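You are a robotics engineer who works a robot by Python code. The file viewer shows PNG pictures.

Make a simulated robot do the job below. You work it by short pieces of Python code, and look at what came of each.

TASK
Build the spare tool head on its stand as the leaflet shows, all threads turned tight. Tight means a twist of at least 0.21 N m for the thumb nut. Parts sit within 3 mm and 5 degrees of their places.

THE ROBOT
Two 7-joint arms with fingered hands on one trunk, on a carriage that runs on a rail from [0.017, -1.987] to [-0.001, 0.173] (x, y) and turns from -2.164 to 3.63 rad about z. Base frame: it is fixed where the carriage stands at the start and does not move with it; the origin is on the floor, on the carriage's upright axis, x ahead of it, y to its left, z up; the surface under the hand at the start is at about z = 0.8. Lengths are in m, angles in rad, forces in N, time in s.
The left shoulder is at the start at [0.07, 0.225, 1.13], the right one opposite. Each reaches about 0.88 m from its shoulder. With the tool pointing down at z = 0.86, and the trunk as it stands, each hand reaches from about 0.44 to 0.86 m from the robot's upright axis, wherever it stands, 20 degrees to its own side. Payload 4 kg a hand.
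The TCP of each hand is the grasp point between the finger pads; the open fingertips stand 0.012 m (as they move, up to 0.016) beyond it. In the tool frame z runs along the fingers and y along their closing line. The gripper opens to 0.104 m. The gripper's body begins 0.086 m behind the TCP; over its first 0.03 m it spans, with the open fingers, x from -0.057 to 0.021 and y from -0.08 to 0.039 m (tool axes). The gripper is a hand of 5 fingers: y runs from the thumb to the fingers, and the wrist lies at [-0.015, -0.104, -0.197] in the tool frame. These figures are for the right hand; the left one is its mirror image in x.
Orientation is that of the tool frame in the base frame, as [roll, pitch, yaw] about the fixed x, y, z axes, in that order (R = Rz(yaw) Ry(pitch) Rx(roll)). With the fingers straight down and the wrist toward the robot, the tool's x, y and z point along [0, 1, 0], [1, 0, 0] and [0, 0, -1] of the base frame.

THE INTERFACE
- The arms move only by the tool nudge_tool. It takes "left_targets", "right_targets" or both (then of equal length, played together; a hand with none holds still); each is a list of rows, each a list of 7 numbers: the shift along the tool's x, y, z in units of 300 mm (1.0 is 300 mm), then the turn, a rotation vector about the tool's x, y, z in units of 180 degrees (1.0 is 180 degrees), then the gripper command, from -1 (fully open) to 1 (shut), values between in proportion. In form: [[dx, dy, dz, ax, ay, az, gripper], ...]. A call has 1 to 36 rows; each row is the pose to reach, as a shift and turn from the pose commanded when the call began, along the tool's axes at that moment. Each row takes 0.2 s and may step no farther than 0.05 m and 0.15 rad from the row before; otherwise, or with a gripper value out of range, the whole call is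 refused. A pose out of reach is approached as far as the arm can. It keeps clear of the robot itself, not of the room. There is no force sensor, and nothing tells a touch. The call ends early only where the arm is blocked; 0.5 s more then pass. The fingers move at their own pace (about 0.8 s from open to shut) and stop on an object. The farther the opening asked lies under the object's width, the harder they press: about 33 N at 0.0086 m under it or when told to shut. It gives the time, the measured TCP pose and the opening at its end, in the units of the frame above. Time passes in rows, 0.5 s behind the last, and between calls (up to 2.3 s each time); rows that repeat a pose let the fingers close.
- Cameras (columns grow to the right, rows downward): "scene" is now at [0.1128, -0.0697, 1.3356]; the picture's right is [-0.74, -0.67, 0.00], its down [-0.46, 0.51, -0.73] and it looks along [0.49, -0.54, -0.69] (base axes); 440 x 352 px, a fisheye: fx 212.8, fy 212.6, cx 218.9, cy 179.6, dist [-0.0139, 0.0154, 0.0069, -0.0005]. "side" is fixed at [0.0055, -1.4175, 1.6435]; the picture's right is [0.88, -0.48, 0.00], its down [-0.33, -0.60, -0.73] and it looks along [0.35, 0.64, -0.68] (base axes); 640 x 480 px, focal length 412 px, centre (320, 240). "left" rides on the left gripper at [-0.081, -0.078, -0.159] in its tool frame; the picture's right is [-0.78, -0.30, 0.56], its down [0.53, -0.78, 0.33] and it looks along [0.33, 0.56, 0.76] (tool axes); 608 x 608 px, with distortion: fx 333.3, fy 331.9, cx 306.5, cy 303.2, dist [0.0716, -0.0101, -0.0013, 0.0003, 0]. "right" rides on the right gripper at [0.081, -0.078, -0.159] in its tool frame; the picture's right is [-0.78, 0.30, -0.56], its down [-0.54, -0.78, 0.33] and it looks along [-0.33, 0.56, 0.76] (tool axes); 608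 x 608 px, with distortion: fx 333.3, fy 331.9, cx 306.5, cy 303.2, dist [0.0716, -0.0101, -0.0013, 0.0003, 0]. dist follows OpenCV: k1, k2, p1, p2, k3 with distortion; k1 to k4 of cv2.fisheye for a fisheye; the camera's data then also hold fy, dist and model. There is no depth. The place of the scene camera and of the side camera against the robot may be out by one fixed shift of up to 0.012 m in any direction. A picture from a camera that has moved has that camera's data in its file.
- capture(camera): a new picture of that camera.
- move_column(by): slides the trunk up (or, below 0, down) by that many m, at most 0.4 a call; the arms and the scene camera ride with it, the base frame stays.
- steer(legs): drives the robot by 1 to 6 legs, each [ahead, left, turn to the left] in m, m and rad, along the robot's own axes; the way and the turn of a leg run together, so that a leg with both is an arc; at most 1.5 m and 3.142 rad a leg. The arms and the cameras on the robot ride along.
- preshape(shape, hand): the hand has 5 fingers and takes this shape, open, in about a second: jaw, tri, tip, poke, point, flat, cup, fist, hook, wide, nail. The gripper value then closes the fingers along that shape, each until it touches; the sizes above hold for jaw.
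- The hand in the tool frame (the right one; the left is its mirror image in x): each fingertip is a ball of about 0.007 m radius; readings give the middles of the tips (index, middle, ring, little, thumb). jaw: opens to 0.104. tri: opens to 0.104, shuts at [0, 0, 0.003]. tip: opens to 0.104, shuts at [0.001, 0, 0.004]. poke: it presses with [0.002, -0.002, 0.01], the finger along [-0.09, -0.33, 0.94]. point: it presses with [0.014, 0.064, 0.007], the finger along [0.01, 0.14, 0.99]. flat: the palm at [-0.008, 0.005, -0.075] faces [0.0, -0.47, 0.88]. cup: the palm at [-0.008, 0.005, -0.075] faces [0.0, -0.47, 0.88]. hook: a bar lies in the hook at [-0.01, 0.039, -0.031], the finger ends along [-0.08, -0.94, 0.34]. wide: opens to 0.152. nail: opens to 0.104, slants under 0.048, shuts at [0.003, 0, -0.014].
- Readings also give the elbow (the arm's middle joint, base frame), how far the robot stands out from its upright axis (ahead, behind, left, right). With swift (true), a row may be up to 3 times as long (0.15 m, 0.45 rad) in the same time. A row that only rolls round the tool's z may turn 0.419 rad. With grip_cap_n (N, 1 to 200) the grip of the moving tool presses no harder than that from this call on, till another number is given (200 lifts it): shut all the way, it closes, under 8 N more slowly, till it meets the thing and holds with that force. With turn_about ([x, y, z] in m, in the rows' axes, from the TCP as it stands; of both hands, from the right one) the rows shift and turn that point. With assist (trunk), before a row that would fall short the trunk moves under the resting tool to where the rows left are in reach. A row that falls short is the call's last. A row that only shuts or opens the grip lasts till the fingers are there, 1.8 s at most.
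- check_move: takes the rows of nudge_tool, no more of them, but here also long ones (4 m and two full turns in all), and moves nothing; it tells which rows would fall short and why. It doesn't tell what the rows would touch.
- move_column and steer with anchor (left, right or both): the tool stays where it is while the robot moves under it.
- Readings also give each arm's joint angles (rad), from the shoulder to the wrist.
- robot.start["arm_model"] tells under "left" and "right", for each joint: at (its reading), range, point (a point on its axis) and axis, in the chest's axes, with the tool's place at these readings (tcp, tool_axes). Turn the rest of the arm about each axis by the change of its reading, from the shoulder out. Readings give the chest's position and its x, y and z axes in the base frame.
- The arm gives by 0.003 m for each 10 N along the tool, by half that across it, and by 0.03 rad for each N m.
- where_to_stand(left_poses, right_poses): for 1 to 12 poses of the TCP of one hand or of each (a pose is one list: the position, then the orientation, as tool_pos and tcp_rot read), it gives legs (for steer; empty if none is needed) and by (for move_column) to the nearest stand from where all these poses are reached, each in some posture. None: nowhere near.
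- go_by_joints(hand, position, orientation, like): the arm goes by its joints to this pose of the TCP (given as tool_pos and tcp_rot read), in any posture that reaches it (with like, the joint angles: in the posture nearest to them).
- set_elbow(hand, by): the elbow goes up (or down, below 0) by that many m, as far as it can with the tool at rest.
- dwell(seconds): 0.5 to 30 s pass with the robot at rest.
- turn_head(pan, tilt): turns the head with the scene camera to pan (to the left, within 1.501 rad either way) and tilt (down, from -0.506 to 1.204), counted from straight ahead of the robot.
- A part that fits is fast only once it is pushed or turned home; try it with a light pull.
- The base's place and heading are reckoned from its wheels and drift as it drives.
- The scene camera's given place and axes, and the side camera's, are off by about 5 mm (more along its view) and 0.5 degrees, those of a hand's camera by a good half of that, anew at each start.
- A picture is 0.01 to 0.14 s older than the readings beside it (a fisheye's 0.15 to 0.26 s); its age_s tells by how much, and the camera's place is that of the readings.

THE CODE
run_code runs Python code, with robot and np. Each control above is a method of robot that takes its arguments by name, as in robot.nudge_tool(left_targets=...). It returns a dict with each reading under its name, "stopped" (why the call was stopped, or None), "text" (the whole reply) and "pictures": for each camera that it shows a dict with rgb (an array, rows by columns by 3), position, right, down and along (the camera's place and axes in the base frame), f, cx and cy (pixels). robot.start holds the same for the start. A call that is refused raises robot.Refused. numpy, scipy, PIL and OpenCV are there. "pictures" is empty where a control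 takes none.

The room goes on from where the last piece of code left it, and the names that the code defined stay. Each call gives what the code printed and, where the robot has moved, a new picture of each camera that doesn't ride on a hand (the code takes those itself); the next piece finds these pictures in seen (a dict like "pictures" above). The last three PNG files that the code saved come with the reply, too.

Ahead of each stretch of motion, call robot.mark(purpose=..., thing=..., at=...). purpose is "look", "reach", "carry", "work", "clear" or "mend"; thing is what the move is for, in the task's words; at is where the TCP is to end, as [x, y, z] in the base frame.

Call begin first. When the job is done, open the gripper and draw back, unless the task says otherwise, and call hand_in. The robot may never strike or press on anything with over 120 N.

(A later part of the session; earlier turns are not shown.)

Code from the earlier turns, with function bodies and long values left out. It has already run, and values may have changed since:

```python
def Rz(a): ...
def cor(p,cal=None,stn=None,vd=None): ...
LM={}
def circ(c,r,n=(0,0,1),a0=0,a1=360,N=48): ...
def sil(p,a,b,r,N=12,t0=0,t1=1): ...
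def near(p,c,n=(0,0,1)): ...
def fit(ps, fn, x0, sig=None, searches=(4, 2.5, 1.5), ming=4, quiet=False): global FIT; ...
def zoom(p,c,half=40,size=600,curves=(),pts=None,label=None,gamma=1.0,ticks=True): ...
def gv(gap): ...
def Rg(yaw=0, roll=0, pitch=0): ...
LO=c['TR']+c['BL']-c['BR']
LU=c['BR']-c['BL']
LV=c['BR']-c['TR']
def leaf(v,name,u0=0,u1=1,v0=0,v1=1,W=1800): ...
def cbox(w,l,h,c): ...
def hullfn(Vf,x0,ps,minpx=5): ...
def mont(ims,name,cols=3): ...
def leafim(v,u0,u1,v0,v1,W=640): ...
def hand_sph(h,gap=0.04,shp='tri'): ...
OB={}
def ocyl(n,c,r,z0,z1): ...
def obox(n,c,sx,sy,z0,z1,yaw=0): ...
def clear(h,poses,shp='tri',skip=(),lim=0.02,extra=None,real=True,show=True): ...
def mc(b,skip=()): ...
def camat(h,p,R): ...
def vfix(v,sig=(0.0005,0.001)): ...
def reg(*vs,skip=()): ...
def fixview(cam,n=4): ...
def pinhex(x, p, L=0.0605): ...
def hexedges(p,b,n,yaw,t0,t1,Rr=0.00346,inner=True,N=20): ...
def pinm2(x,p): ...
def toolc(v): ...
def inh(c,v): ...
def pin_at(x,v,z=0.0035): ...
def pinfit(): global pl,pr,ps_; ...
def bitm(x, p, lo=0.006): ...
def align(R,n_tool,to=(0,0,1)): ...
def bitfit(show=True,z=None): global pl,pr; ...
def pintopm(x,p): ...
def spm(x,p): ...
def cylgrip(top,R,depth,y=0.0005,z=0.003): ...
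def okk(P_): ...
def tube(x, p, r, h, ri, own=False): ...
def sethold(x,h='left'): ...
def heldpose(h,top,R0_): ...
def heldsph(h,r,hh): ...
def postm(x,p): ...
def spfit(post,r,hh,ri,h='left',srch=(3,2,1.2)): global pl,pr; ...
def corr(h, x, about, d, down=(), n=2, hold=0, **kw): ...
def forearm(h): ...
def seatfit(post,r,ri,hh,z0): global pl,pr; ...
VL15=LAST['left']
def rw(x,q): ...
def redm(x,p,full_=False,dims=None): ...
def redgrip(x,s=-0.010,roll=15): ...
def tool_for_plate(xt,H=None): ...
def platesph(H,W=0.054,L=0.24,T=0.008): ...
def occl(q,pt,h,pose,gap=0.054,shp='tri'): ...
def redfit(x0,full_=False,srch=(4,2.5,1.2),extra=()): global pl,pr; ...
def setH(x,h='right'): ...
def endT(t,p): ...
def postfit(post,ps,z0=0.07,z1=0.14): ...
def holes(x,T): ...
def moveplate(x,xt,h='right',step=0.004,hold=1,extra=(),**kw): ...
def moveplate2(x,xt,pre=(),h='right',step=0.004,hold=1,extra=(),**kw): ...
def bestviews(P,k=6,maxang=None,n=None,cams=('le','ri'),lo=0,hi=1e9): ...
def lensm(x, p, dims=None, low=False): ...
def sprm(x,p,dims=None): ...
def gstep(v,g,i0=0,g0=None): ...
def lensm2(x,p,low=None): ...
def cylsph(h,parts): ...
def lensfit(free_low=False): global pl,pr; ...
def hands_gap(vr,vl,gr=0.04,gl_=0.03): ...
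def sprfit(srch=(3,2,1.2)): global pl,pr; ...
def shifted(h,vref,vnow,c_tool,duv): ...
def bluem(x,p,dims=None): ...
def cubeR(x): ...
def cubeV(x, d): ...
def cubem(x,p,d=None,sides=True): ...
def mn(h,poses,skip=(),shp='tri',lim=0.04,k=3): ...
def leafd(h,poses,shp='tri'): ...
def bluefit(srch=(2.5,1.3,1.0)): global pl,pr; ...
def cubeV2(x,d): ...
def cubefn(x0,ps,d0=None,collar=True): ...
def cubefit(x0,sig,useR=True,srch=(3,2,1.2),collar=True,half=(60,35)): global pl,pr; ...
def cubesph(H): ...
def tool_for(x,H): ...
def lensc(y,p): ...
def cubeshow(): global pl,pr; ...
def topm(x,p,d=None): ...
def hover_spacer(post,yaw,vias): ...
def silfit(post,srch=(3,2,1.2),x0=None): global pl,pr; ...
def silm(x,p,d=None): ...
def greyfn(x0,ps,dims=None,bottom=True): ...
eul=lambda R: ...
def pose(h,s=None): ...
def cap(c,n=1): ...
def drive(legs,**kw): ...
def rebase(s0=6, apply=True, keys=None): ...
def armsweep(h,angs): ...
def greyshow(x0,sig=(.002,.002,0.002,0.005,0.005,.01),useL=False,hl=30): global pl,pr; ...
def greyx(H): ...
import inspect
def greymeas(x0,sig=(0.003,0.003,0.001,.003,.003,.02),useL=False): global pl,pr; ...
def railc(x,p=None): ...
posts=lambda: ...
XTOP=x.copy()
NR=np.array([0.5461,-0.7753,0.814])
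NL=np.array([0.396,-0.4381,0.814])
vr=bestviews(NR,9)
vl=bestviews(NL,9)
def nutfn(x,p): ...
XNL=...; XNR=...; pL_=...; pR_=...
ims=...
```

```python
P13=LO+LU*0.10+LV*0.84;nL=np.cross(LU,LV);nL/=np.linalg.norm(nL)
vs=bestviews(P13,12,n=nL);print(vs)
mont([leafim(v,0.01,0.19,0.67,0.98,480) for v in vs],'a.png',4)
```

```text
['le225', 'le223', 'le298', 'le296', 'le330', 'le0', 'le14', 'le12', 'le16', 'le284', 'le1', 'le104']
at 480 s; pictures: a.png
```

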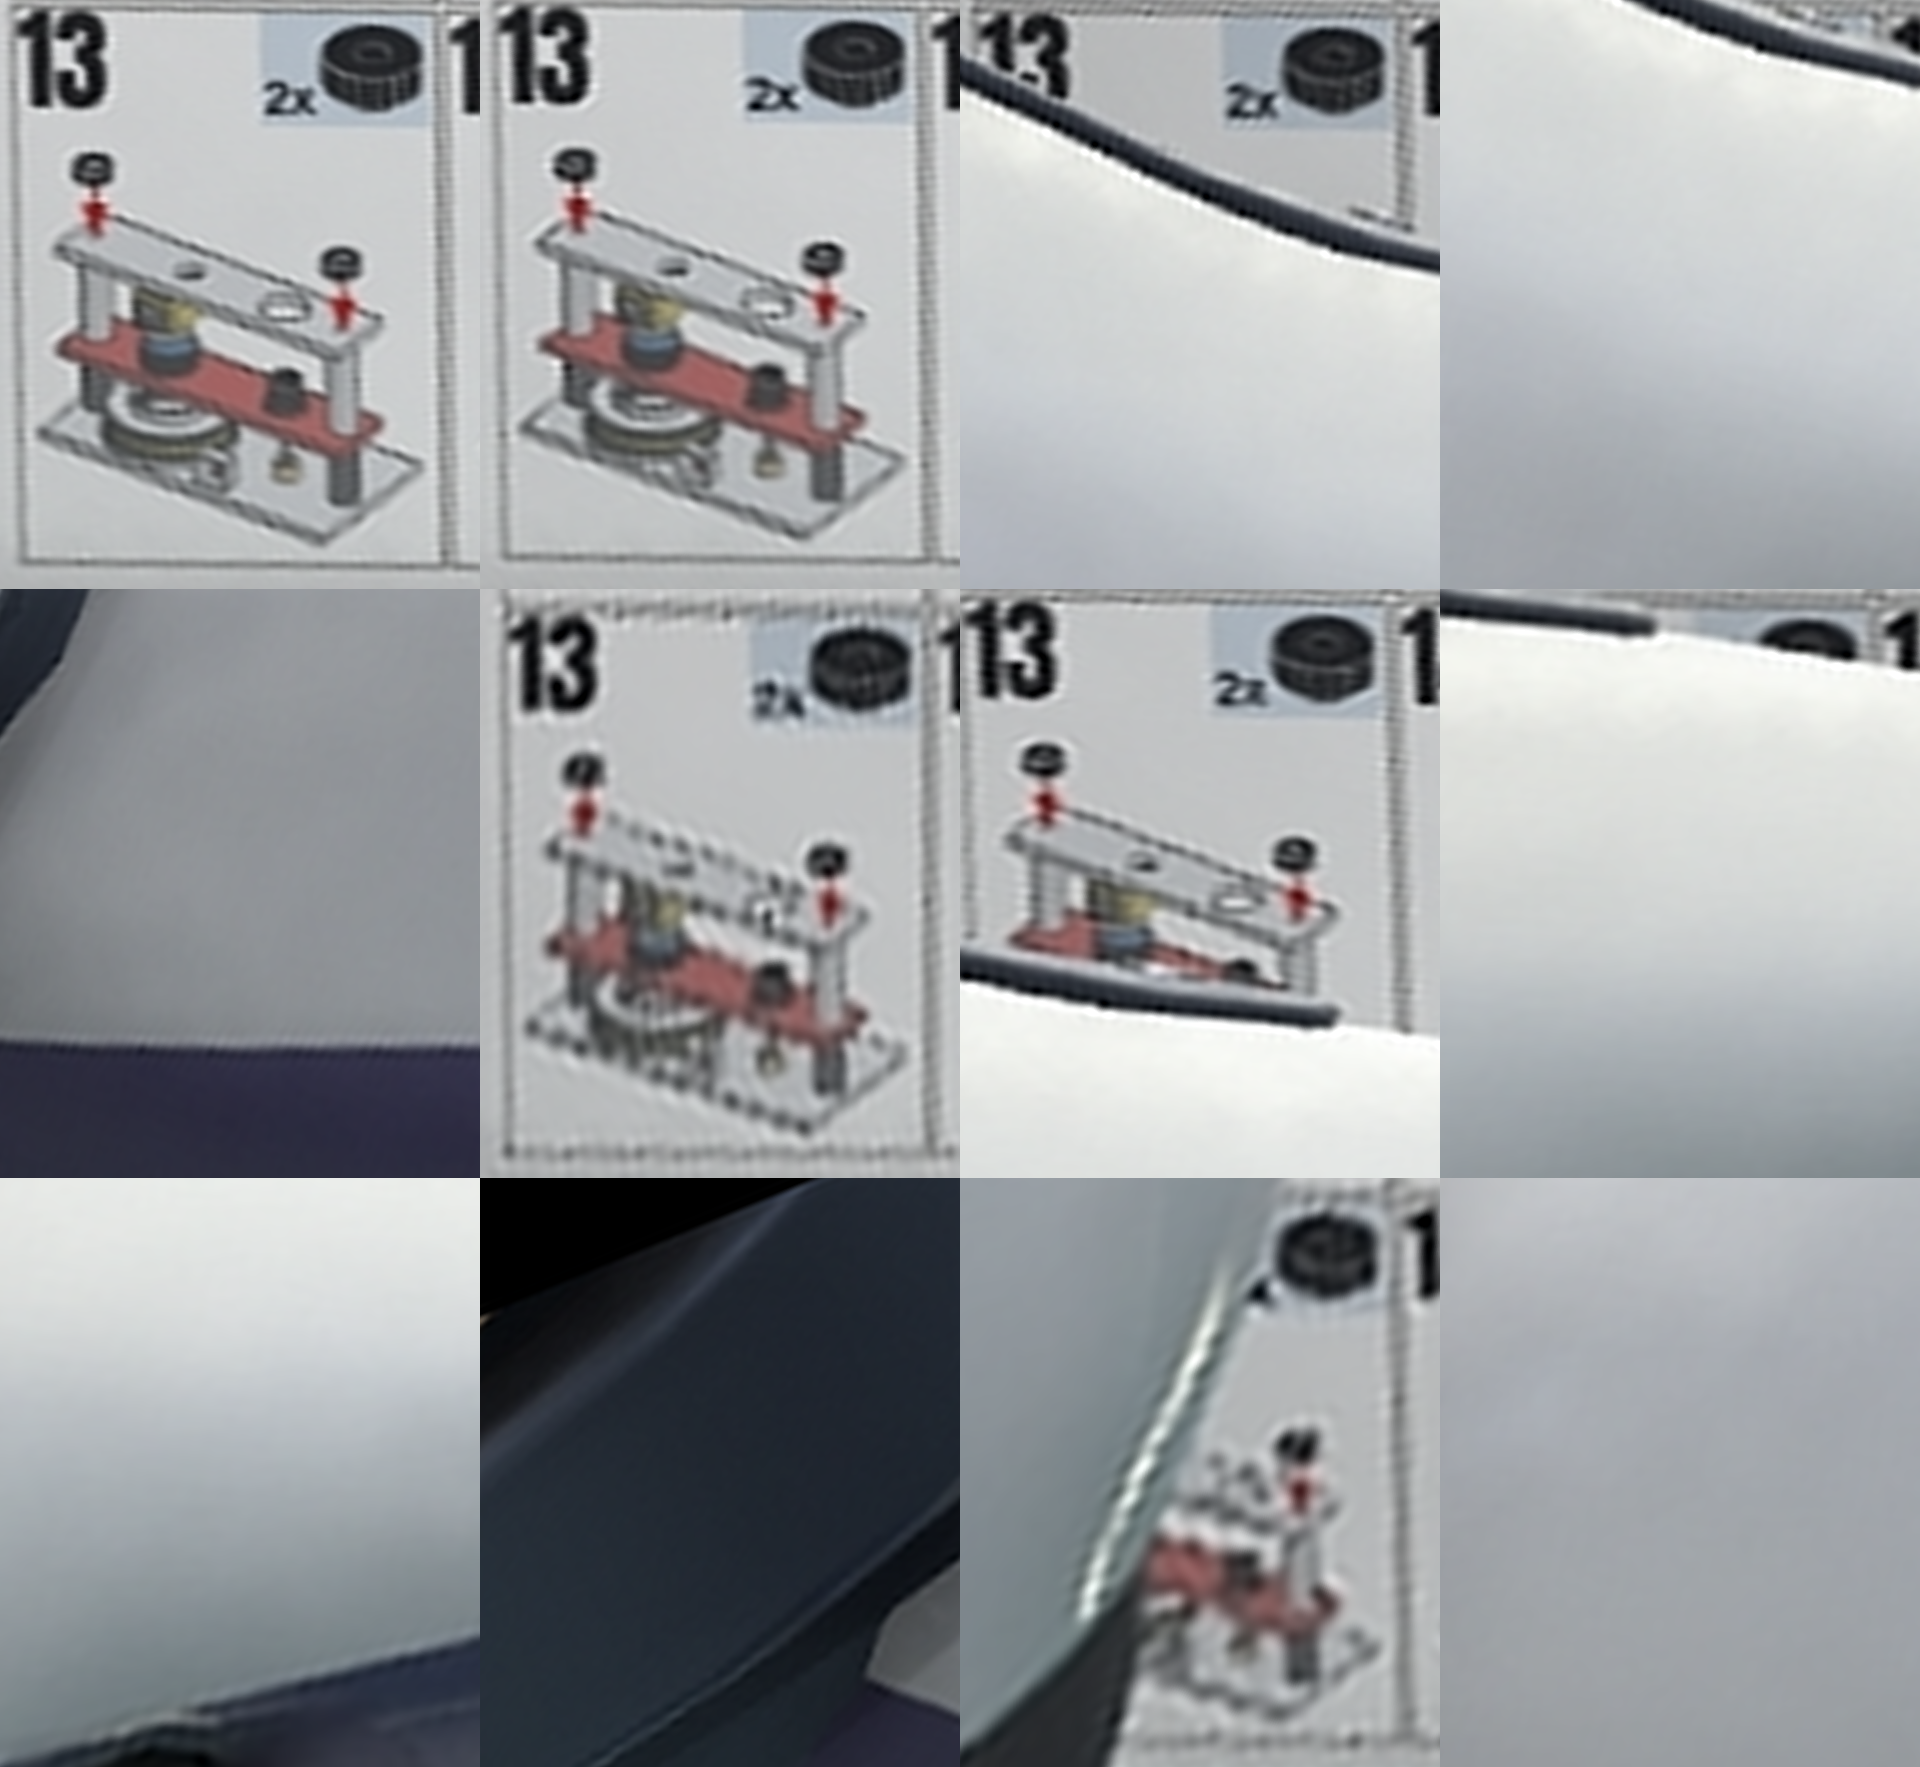

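```python
obox('top',XTOP[:2],0.0543,0.2406,0.9914,0.9988,0.45)
for k,v_ in OB.items(): print(k,[np.round(a,4).tolist() if not isinstance(a,str) else a for a in v_])
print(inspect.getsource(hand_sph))
NR=np.array([0.5465,-0.7753,0.814]);NL=np.array([0.3958,-0.4383,0.814])
SH={'left':np.array([0.074,-0.366,1.315]),'right':np.array([0.074,-0.816,1.315])}
def wrist(h,p,R): return p+R@np.array([-0.015 if h=='right' else 0.015,-0.104,-0.197])
for h,N,nm in(('right',NR,'nutR'),('left',NL,'nutL'),('left',NR,'nutR')):
    print(h,nm)
    for yaw in (range(-30,271,15) if h=='right' else range(30,-271,-15)):
        R=Rg(yaw);p=N+[0,0,-0.001]
        print(yaw,mn(h,[(p,R,gv(0.04))],skip=('table',nm)),round(float(np.linalg.norm(wrist(h,p,R)-SH[h])),3))
```

```text
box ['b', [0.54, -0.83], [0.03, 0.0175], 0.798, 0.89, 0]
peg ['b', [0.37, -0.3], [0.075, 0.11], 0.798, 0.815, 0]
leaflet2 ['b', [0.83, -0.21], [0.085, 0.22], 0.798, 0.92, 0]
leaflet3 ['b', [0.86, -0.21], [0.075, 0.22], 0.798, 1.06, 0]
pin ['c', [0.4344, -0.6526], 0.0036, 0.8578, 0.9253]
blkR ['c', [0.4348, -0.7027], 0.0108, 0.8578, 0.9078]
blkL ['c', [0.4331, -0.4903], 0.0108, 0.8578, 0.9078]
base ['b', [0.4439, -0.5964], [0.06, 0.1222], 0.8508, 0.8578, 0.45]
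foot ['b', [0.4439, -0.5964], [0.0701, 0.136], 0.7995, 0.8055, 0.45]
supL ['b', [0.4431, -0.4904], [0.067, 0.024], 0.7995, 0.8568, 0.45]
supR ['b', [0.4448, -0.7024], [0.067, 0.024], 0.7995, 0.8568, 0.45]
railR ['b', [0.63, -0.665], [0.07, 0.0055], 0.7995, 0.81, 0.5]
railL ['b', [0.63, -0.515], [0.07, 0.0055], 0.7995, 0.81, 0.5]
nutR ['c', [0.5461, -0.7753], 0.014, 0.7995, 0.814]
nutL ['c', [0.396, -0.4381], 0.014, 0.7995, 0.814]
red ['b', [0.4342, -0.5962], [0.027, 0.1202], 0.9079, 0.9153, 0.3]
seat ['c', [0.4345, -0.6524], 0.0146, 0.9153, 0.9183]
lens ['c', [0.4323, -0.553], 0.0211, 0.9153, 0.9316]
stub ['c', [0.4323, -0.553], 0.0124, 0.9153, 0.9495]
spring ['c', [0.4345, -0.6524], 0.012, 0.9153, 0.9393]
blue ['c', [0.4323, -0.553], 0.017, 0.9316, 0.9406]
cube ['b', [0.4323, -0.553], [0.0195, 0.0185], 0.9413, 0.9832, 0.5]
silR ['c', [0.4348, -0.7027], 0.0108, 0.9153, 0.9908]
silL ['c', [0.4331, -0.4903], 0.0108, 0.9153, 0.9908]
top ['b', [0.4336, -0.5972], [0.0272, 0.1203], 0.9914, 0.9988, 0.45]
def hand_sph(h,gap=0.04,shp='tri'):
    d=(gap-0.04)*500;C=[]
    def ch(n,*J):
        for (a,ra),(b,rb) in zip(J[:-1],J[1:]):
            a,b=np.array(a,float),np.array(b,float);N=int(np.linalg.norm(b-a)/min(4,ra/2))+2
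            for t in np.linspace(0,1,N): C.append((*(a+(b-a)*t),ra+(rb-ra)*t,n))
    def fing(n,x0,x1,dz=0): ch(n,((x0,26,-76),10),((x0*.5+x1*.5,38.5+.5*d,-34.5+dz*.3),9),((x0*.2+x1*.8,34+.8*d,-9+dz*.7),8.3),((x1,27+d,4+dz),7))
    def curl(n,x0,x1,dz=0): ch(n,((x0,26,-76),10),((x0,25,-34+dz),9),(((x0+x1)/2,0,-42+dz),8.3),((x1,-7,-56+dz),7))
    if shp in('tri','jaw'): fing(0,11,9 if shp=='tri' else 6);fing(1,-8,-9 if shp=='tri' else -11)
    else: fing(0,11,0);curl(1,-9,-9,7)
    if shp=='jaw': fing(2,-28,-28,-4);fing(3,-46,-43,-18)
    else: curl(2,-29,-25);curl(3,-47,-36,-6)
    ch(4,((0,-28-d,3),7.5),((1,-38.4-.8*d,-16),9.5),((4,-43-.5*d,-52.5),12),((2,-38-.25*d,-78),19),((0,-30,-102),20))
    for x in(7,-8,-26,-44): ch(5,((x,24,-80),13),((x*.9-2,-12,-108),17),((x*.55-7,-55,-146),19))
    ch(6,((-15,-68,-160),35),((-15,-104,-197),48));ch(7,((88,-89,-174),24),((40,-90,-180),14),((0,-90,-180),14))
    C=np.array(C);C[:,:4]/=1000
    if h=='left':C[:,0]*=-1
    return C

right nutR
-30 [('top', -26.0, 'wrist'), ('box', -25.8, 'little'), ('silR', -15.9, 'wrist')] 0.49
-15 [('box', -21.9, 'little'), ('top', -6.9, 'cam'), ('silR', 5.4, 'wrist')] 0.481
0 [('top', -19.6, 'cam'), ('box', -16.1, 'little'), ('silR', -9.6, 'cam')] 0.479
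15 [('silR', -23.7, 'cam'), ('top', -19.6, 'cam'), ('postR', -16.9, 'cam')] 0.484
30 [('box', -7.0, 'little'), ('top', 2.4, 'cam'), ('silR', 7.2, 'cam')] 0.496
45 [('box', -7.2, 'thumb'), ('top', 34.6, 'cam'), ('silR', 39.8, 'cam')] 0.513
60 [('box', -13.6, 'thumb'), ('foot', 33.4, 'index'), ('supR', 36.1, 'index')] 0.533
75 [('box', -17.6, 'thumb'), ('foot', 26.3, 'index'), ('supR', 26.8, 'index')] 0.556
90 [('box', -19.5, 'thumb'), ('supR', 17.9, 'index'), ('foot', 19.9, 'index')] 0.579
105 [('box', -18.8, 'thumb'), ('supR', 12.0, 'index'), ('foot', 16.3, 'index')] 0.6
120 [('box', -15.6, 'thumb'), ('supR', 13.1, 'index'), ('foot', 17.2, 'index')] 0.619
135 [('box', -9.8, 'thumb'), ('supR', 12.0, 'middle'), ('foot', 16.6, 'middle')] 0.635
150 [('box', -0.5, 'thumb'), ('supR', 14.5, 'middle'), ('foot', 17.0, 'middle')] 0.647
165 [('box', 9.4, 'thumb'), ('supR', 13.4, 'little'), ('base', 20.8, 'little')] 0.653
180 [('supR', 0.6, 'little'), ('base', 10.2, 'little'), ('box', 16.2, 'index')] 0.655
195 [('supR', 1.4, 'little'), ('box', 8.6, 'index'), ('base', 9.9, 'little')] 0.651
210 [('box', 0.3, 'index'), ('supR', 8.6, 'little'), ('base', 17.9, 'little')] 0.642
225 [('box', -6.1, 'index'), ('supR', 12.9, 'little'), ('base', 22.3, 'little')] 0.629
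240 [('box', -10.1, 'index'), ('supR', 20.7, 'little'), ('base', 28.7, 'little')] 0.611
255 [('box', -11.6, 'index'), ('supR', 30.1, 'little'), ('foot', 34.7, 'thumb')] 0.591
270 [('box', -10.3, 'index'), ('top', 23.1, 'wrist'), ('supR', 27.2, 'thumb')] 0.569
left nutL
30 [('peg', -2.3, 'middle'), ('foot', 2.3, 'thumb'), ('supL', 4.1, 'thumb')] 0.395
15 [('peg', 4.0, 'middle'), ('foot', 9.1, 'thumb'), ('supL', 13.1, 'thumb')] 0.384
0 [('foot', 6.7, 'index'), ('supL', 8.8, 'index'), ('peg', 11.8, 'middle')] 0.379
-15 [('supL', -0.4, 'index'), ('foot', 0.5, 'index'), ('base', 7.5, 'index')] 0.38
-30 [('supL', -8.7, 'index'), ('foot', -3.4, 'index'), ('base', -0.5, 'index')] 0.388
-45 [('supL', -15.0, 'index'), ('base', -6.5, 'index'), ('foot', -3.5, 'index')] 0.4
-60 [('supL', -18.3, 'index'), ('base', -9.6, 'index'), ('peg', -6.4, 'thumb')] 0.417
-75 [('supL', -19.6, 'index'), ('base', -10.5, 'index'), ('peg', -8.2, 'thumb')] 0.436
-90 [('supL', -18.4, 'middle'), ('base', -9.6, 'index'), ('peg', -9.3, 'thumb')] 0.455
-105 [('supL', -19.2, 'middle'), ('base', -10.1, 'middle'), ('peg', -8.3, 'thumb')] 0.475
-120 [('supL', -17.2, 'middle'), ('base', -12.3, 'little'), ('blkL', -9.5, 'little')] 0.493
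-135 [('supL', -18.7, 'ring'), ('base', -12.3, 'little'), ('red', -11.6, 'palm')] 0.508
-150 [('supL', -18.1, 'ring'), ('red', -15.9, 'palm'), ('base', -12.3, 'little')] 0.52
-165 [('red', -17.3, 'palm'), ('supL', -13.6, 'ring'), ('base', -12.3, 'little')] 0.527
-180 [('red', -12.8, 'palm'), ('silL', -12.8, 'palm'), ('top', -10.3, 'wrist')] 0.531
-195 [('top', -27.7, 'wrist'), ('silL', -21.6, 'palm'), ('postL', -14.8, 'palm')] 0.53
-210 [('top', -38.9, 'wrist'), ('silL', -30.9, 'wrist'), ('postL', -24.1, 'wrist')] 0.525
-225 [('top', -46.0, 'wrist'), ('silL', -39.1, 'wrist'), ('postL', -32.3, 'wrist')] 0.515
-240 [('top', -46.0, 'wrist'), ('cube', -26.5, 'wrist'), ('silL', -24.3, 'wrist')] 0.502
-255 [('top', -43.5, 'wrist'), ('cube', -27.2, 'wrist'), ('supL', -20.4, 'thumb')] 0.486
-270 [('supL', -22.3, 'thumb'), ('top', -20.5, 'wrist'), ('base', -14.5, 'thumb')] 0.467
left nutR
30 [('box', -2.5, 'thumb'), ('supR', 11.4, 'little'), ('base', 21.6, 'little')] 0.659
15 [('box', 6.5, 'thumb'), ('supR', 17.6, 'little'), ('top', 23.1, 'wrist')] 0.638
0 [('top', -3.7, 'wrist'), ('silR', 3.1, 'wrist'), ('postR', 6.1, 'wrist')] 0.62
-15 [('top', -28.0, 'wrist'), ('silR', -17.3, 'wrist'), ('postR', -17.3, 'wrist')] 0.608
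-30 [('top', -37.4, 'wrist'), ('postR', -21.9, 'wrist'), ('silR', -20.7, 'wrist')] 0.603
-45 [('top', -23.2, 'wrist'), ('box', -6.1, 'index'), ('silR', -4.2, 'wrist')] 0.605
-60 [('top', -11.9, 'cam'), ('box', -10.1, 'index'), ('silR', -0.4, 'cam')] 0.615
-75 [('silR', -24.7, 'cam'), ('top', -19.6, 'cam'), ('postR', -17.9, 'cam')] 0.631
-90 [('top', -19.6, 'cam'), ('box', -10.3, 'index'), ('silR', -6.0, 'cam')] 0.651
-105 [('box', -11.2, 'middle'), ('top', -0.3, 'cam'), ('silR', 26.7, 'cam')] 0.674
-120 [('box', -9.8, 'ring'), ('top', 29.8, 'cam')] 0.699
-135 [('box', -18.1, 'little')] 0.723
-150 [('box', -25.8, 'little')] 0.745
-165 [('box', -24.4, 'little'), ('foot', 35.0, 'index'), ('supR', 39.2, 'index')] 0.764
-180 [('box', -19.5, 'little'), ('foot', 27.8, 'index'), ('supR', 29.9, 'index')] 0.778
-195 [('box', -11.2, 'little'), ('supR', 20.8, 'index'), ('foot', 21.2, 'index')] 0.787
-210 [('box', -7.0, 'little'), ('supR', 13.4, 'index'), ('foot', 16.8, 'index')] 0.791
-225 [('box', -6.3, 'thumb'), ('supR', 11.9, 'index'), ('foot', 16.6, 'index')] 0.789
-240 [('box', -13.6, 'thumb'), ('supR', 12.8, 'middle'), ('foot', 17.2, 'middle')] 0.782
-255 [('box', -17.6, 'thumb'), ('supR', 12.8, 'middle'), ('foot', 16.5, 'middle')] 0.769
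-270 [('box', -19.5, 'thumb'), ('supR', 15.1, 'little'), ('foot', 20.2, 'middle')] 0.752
at 480 s; pictures: none, as the robot has not moved
```

```python
PB=np.array([0.54,-0.83,0.85]);vs=bestviews(PB,24);print(vs)
mont([zoom(cor(v),PB,0.075*333/np.linalg.norm(cor(v)['position']-PB),320,gamma=0.7,ticks=False) for v in vs],'a.png',6)
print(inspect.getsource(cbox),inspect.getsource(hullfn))
```

```text
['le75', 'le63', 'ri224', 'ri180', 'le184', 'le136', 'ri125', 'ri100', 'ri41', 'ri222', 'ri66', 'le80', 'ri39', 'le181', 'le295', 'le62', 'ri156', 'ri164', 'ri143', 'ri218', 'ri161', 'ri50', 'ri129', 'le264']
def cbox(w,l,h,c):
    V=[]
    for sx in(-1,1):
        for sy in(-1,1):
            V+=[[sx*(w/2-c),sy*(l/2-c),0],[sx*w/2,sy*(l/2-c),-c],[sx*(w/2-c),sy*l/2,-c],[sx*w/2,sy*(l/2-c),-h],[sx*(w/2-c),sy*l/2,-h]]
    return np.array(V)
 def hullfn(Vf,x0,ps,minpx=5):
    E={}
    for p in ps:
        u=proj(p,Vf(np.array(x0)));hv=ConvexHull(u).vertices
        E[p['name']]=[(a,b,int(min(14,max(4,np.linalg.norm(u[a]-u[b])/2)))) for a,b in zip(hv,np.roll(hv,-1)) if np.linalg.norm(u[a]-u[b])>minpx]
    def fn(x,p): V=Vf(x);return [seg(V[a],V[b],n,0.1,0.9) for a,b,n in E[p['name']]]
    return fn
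at 480 s; pictures: a.png
```

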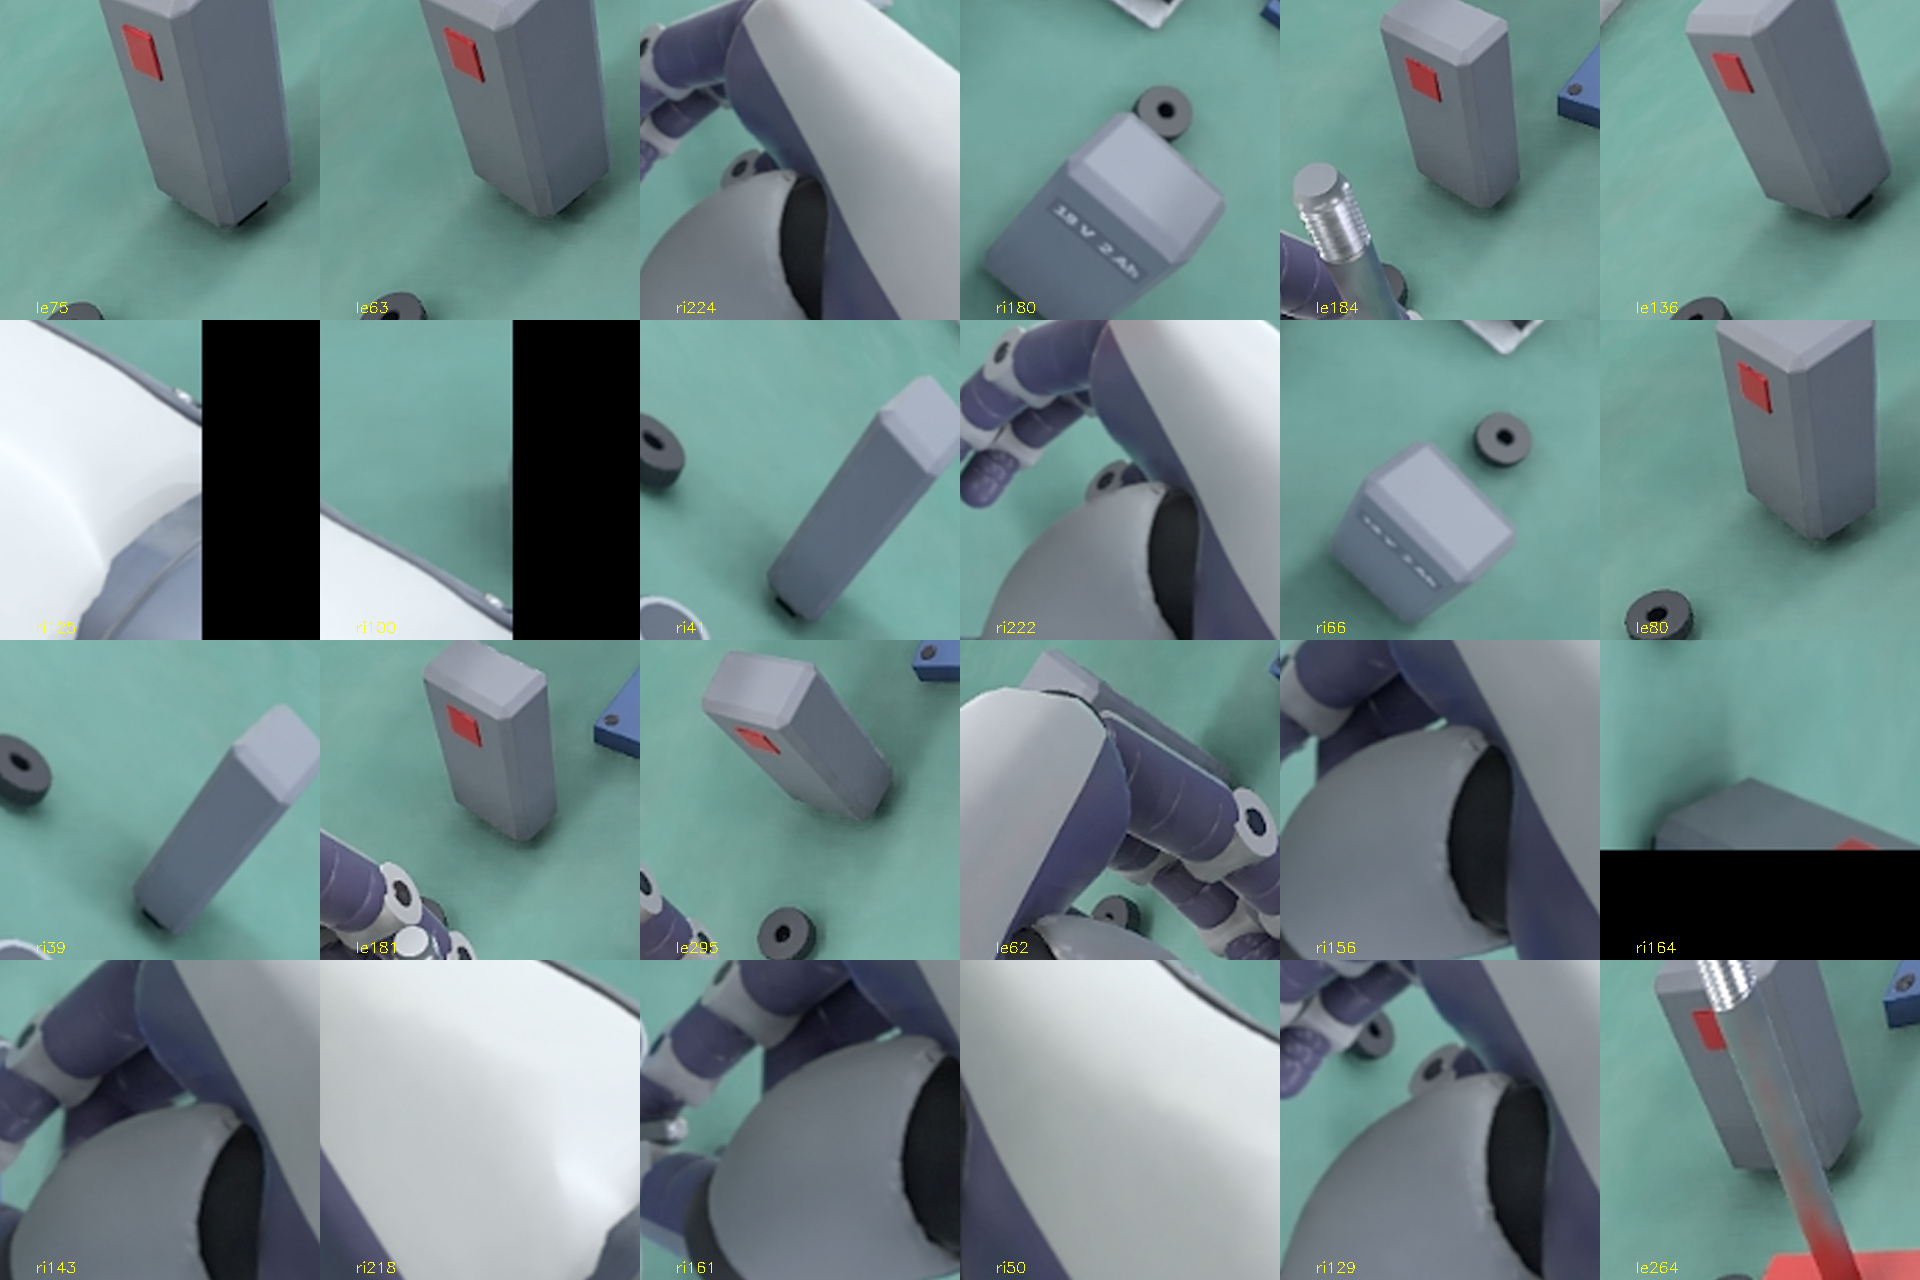

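```python
def cbox2(w,l,h,c):
    V=[]
    for sx in(-1,1):
        for sy in(-1,1):
            for z0,z1 in((0,-c),(-h,-h+c)): V+=[[sx*(w/2-c),sy*(l/2-c),z0],[sx*w/2,sy*(l/2-c),z1],[sx*(w/2-c),sy*l/2,z1]]
    return np.array(V)
def boxV(x): return x[:3]+cbox2(*x[4:8])@Rz(np.degrees(x[3])).T
vs=['le75','le184','le136','ri180','ri41','ri66','ri39','le181','le295','le367','ri352','le80'];ps=[cor(v) for v in vs]
# rough start by triangulating the top centre
for p in ps[:0]: pass
x0=np.array([0.553,-0.85,0.90,0.0,0.047,0.03,0.09,0.004])
ims=[zoom(p,x0[:3]-[0,0,0.045],0.085*333/np.linalg.norm(p['position']-x0[:3]),480,hullfn(boxV,x0,[p])(x0,p),gamma=0.8) for p in ps]
mont(ims,'a.png',4)
```

```text
at 480 s; pictures: a.png
```

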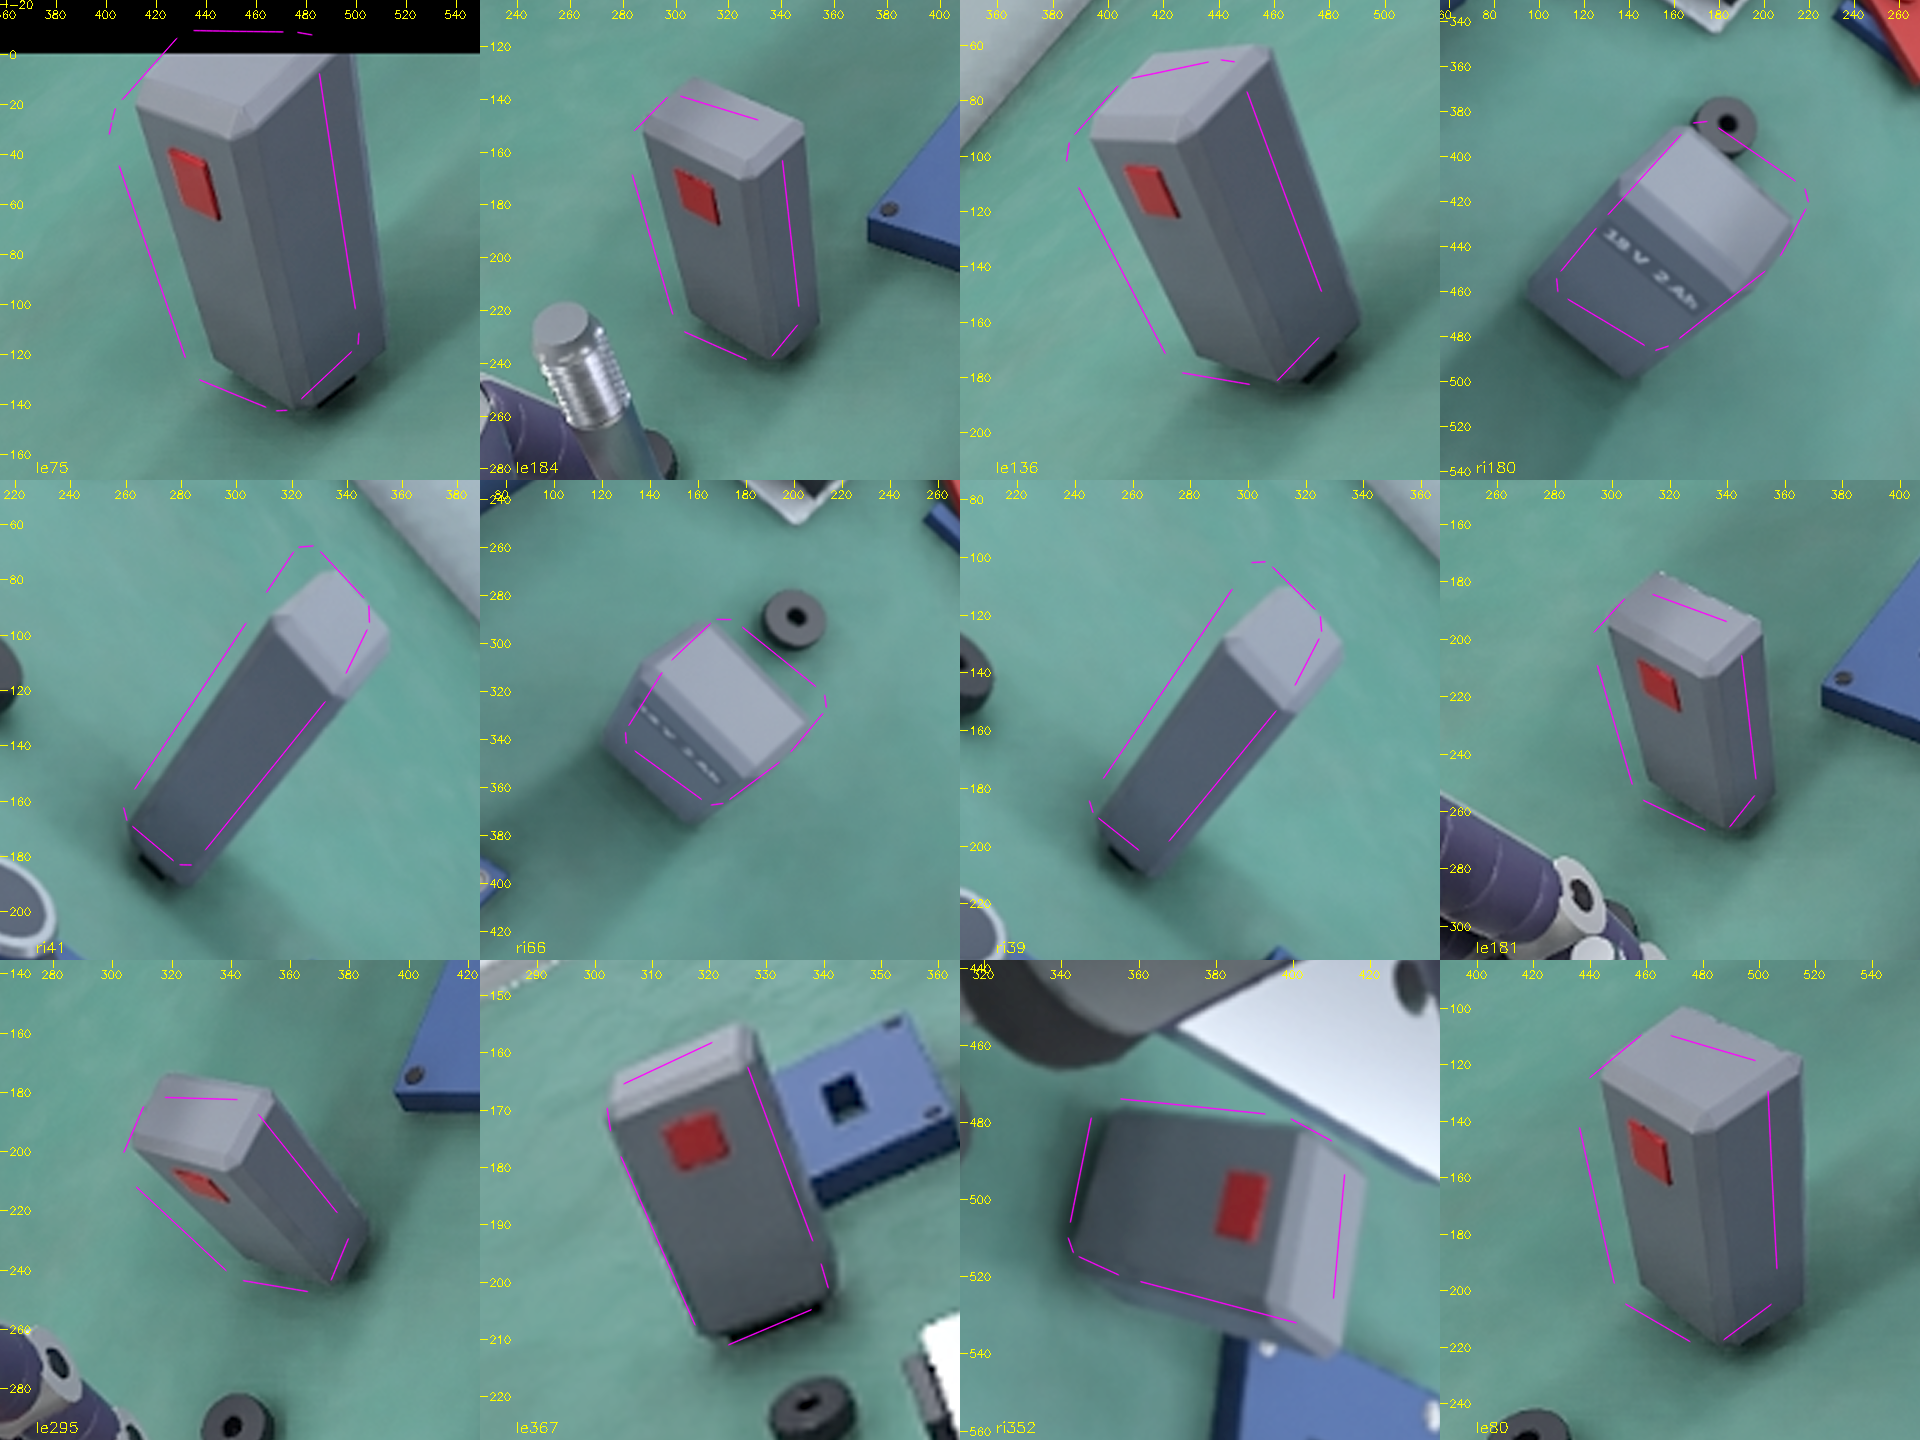

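```python
x0=np.array([0.551,-0.857,0.901,-0.05,0.047,0.031,0.089,0.004])
for it in range(3):
    x0=fit(ps,hullfn(boxV,x0,ps),x0,[.004,.004,.004,.1,.003,.003,.004,.001],searches=(7,5,3,2) if it==0 else (3,2,1.2))
XBOX=x0.copy();print(np.round(XBOX,4),np.degrees(XBOX[3]))
ims=[zoom(p,x0[:3]-[0,0,0.045],0.085*333/np.linalg.norm(p['position']-x0[:3]),480,hullfn(boxV,x0,[p])(x0,p),gamma=0.8) for p in ps]
mont(ims,'a.png',4)
```

```text
fit [ 0.5504 -0.8574  0.8998 -0.1241  0.0517  0.0298  0.0925  0.004 ] sd [0.05 0.04 0.11 3.16 0.13 0.13 0.21 0.14] inl 697/1006 med 0.30
fit [ 0.5504 -0.8575  0.8999 -0.1159  0.0516  0.0297  0.0925  0.0039] sd [0.05 0.05 0.12 3.37 0.13 0.14 0.24 0.15] inl 721/1021 med 0.23
fit [ 0.5504 -0.8575  0.8999 -0.1204  0.0517  0.0298  0.0925  0.004 ] sd [0.05 0.05 0.12 3.58 0.13 0.15 0.24 0.15] inl 715/1012 med 0.24
[ 0.5504 -0.8575  0.8999 -0.1204  0.0517  0.0298  0.0925  0.004 ] -6.8965429483581575
at 480 s; pictures: a.png
```

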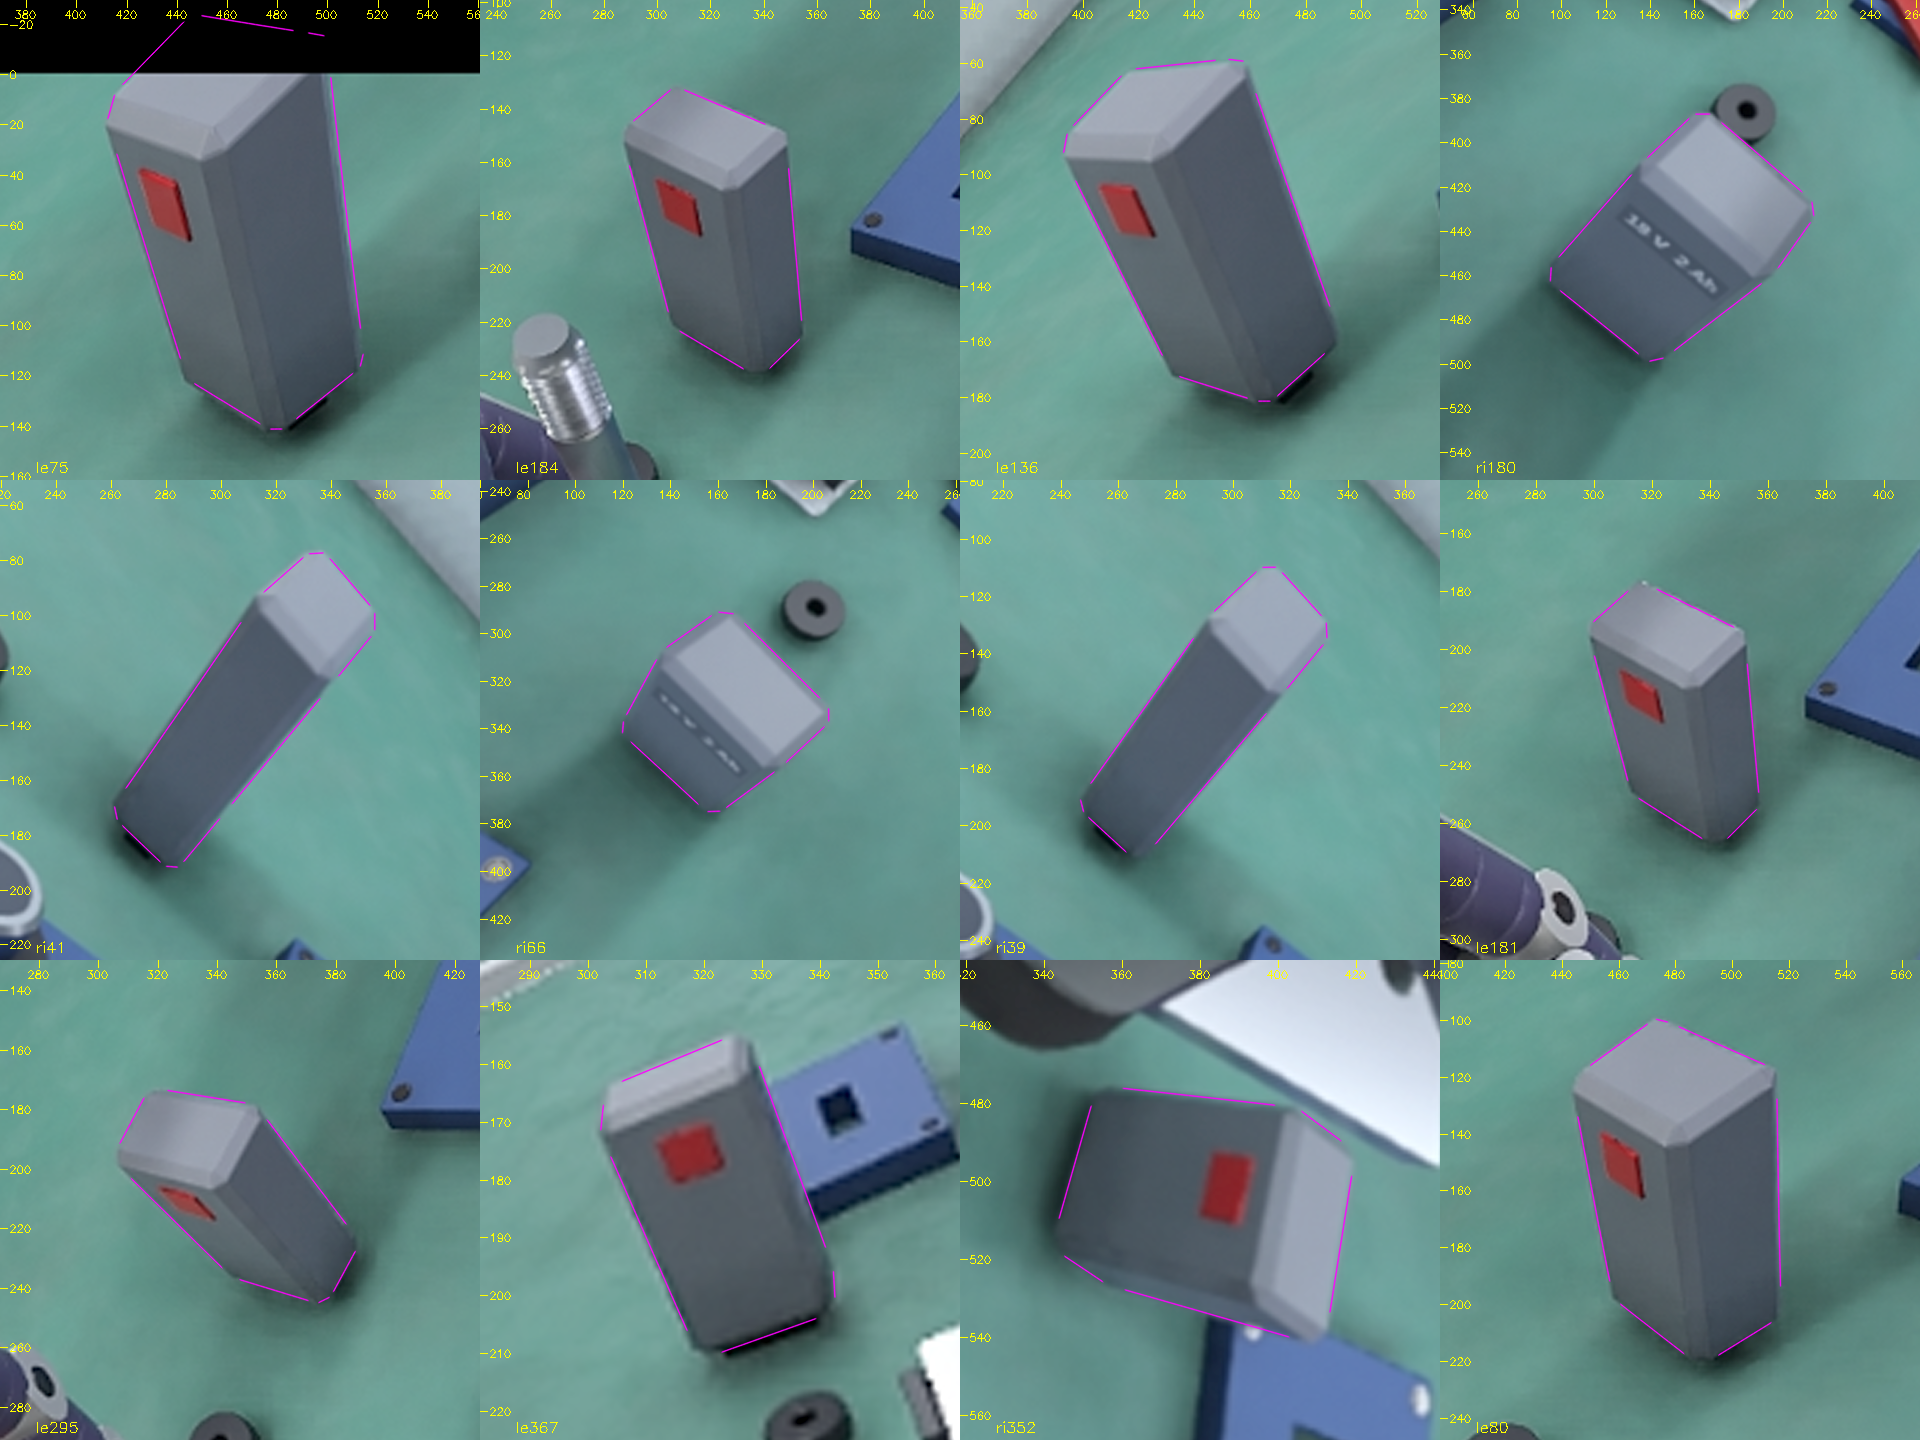

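```python
obox('box',XBOX[:2],0.0517,0.033,0.7995,0.9,np.degrees(XBOX[3]))
print({k:np.round(LM[k],4) for k in LM if k.startswith('peg')})
for h,N,nm,yy in(('right',NR,'nutR',range(30,180,10)),('left',NL,'nutL',range(30,-21,-5))):
    print(h,nm)
    for yaw in yy:
        R=Rg(yaw);p=N+[0,0,-0.001]
        print(yaw,mn(h,[(p,R,gv(0.038))],skip=('table',nm),k=4),round(float(np.linalg.norm(wrist(h,p,R)-SH[h])),3))
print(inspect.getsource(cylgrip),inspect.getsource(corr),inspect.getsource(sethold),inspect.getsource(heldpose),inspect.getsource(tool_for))
```

```text
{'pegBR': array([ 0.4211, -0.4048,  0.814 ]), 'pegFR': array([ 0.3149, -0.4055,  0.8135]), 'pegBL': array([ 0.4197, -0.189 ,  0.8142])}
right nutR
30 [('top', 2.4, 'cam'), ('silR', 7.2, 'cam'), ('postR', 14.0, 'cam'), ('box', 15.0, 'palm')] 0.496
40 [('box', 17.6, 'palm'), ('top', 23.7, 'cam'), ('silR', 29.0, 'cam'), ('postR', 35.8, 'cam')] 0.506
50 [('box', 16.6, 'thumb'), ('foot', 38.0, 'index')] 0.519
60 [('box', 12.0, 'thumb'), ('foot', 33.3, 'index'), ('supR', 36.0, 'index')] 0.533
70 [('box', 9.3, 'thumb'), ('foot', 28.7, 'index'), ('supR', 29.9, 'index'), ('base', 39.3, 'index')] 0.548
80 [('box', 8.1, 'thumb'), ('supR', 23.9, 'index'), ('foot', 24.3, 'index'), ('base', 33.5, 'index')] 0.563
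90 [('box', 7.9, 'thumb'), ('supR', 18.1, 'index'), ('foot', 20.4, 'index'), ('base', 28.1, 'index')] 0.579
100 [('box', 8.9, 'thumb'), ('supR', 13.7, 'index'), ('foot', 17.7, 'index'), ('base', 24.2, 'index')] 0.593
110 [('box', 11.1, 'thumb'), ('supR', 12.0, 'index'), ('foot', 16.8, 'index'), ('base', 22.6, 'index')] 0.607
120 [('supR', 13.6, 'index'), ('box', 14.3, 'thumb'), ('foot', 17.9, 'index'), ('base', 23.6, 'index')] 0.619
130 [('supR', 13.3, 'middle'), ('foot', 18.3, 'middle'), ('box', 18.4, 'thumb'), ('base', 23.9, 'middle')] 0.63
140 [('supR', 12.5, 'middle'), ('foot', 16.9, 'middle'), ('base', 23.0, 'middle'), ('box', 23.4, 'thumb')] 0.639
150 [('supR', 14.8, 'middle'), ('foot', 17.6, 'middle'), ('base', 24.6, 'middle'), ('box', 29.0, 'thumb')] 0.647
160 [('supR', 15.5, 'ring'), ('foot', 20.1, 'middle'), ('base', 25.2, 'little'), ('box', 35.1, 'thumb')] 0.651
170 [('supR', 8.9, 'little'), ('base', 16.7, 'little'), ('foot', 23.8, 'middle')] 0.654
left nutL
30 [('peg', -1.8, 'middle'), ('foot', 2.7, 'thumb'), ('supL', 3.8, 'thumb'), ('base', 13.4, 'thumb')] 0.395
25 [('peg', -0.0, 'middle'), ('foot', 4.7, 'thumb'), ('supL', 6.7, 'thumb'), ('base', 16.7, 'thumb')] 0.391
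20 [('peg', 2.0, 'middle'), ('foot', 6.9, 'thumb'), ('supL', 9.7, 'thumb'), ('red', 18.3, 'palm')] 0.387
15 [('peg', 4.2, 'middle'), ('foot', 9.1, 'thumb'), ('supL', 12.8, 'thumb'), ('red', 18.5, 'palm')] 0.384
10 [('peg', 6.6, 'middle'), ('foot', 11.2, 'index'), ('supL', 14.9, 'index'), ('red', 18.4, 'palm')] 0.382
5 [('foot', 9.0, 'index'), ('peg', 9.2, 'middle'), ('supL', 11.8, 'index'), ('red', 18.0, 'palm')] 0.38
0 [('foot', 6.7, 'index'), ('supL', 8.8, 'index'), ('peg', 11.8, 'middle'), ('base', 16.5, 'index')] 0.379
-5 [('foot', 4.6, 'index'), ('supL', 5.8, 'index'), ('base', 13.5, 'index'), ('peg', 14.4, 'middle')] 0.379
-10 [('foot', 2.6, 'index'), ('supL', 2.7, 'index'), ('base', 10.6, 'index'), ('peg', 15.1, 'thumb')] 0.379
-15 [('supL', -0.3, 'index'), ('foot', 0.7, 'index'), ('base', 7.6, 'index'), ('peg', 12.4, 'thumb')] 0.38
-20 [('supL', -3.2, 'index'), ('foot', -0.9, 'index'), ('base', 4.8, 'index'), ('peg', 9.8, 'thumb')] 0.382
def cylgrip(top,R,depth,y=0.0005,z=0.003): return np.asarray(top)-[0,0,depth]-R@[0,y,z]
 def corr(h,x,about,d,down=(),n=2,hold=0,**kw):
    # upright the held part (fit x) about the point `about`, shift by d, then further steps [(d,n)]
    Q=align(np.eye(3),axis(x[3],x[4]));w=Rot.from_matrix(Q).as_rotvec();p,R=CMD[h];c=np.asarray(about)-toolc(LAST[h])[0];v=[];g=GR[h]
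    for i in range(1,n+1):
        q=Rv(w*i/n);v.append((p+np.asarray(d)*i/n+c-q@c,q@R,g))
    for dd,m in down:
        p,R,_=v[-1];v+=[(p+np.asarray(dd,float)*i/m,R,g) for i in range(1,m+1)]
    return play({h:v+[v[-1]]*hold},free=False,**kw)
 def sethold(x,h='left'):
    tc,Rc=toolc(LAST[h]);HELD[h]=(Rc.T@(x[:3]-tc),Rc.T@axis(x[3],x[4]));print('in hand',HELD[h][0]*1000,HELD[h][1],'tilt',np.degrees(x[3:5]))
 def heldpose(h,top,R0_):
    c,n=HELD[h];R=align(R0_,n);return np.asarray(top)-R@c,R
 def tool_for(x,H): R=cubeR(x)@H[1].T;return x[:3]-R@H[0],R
at 480 s; pictures: none, as the robot has not moved
```

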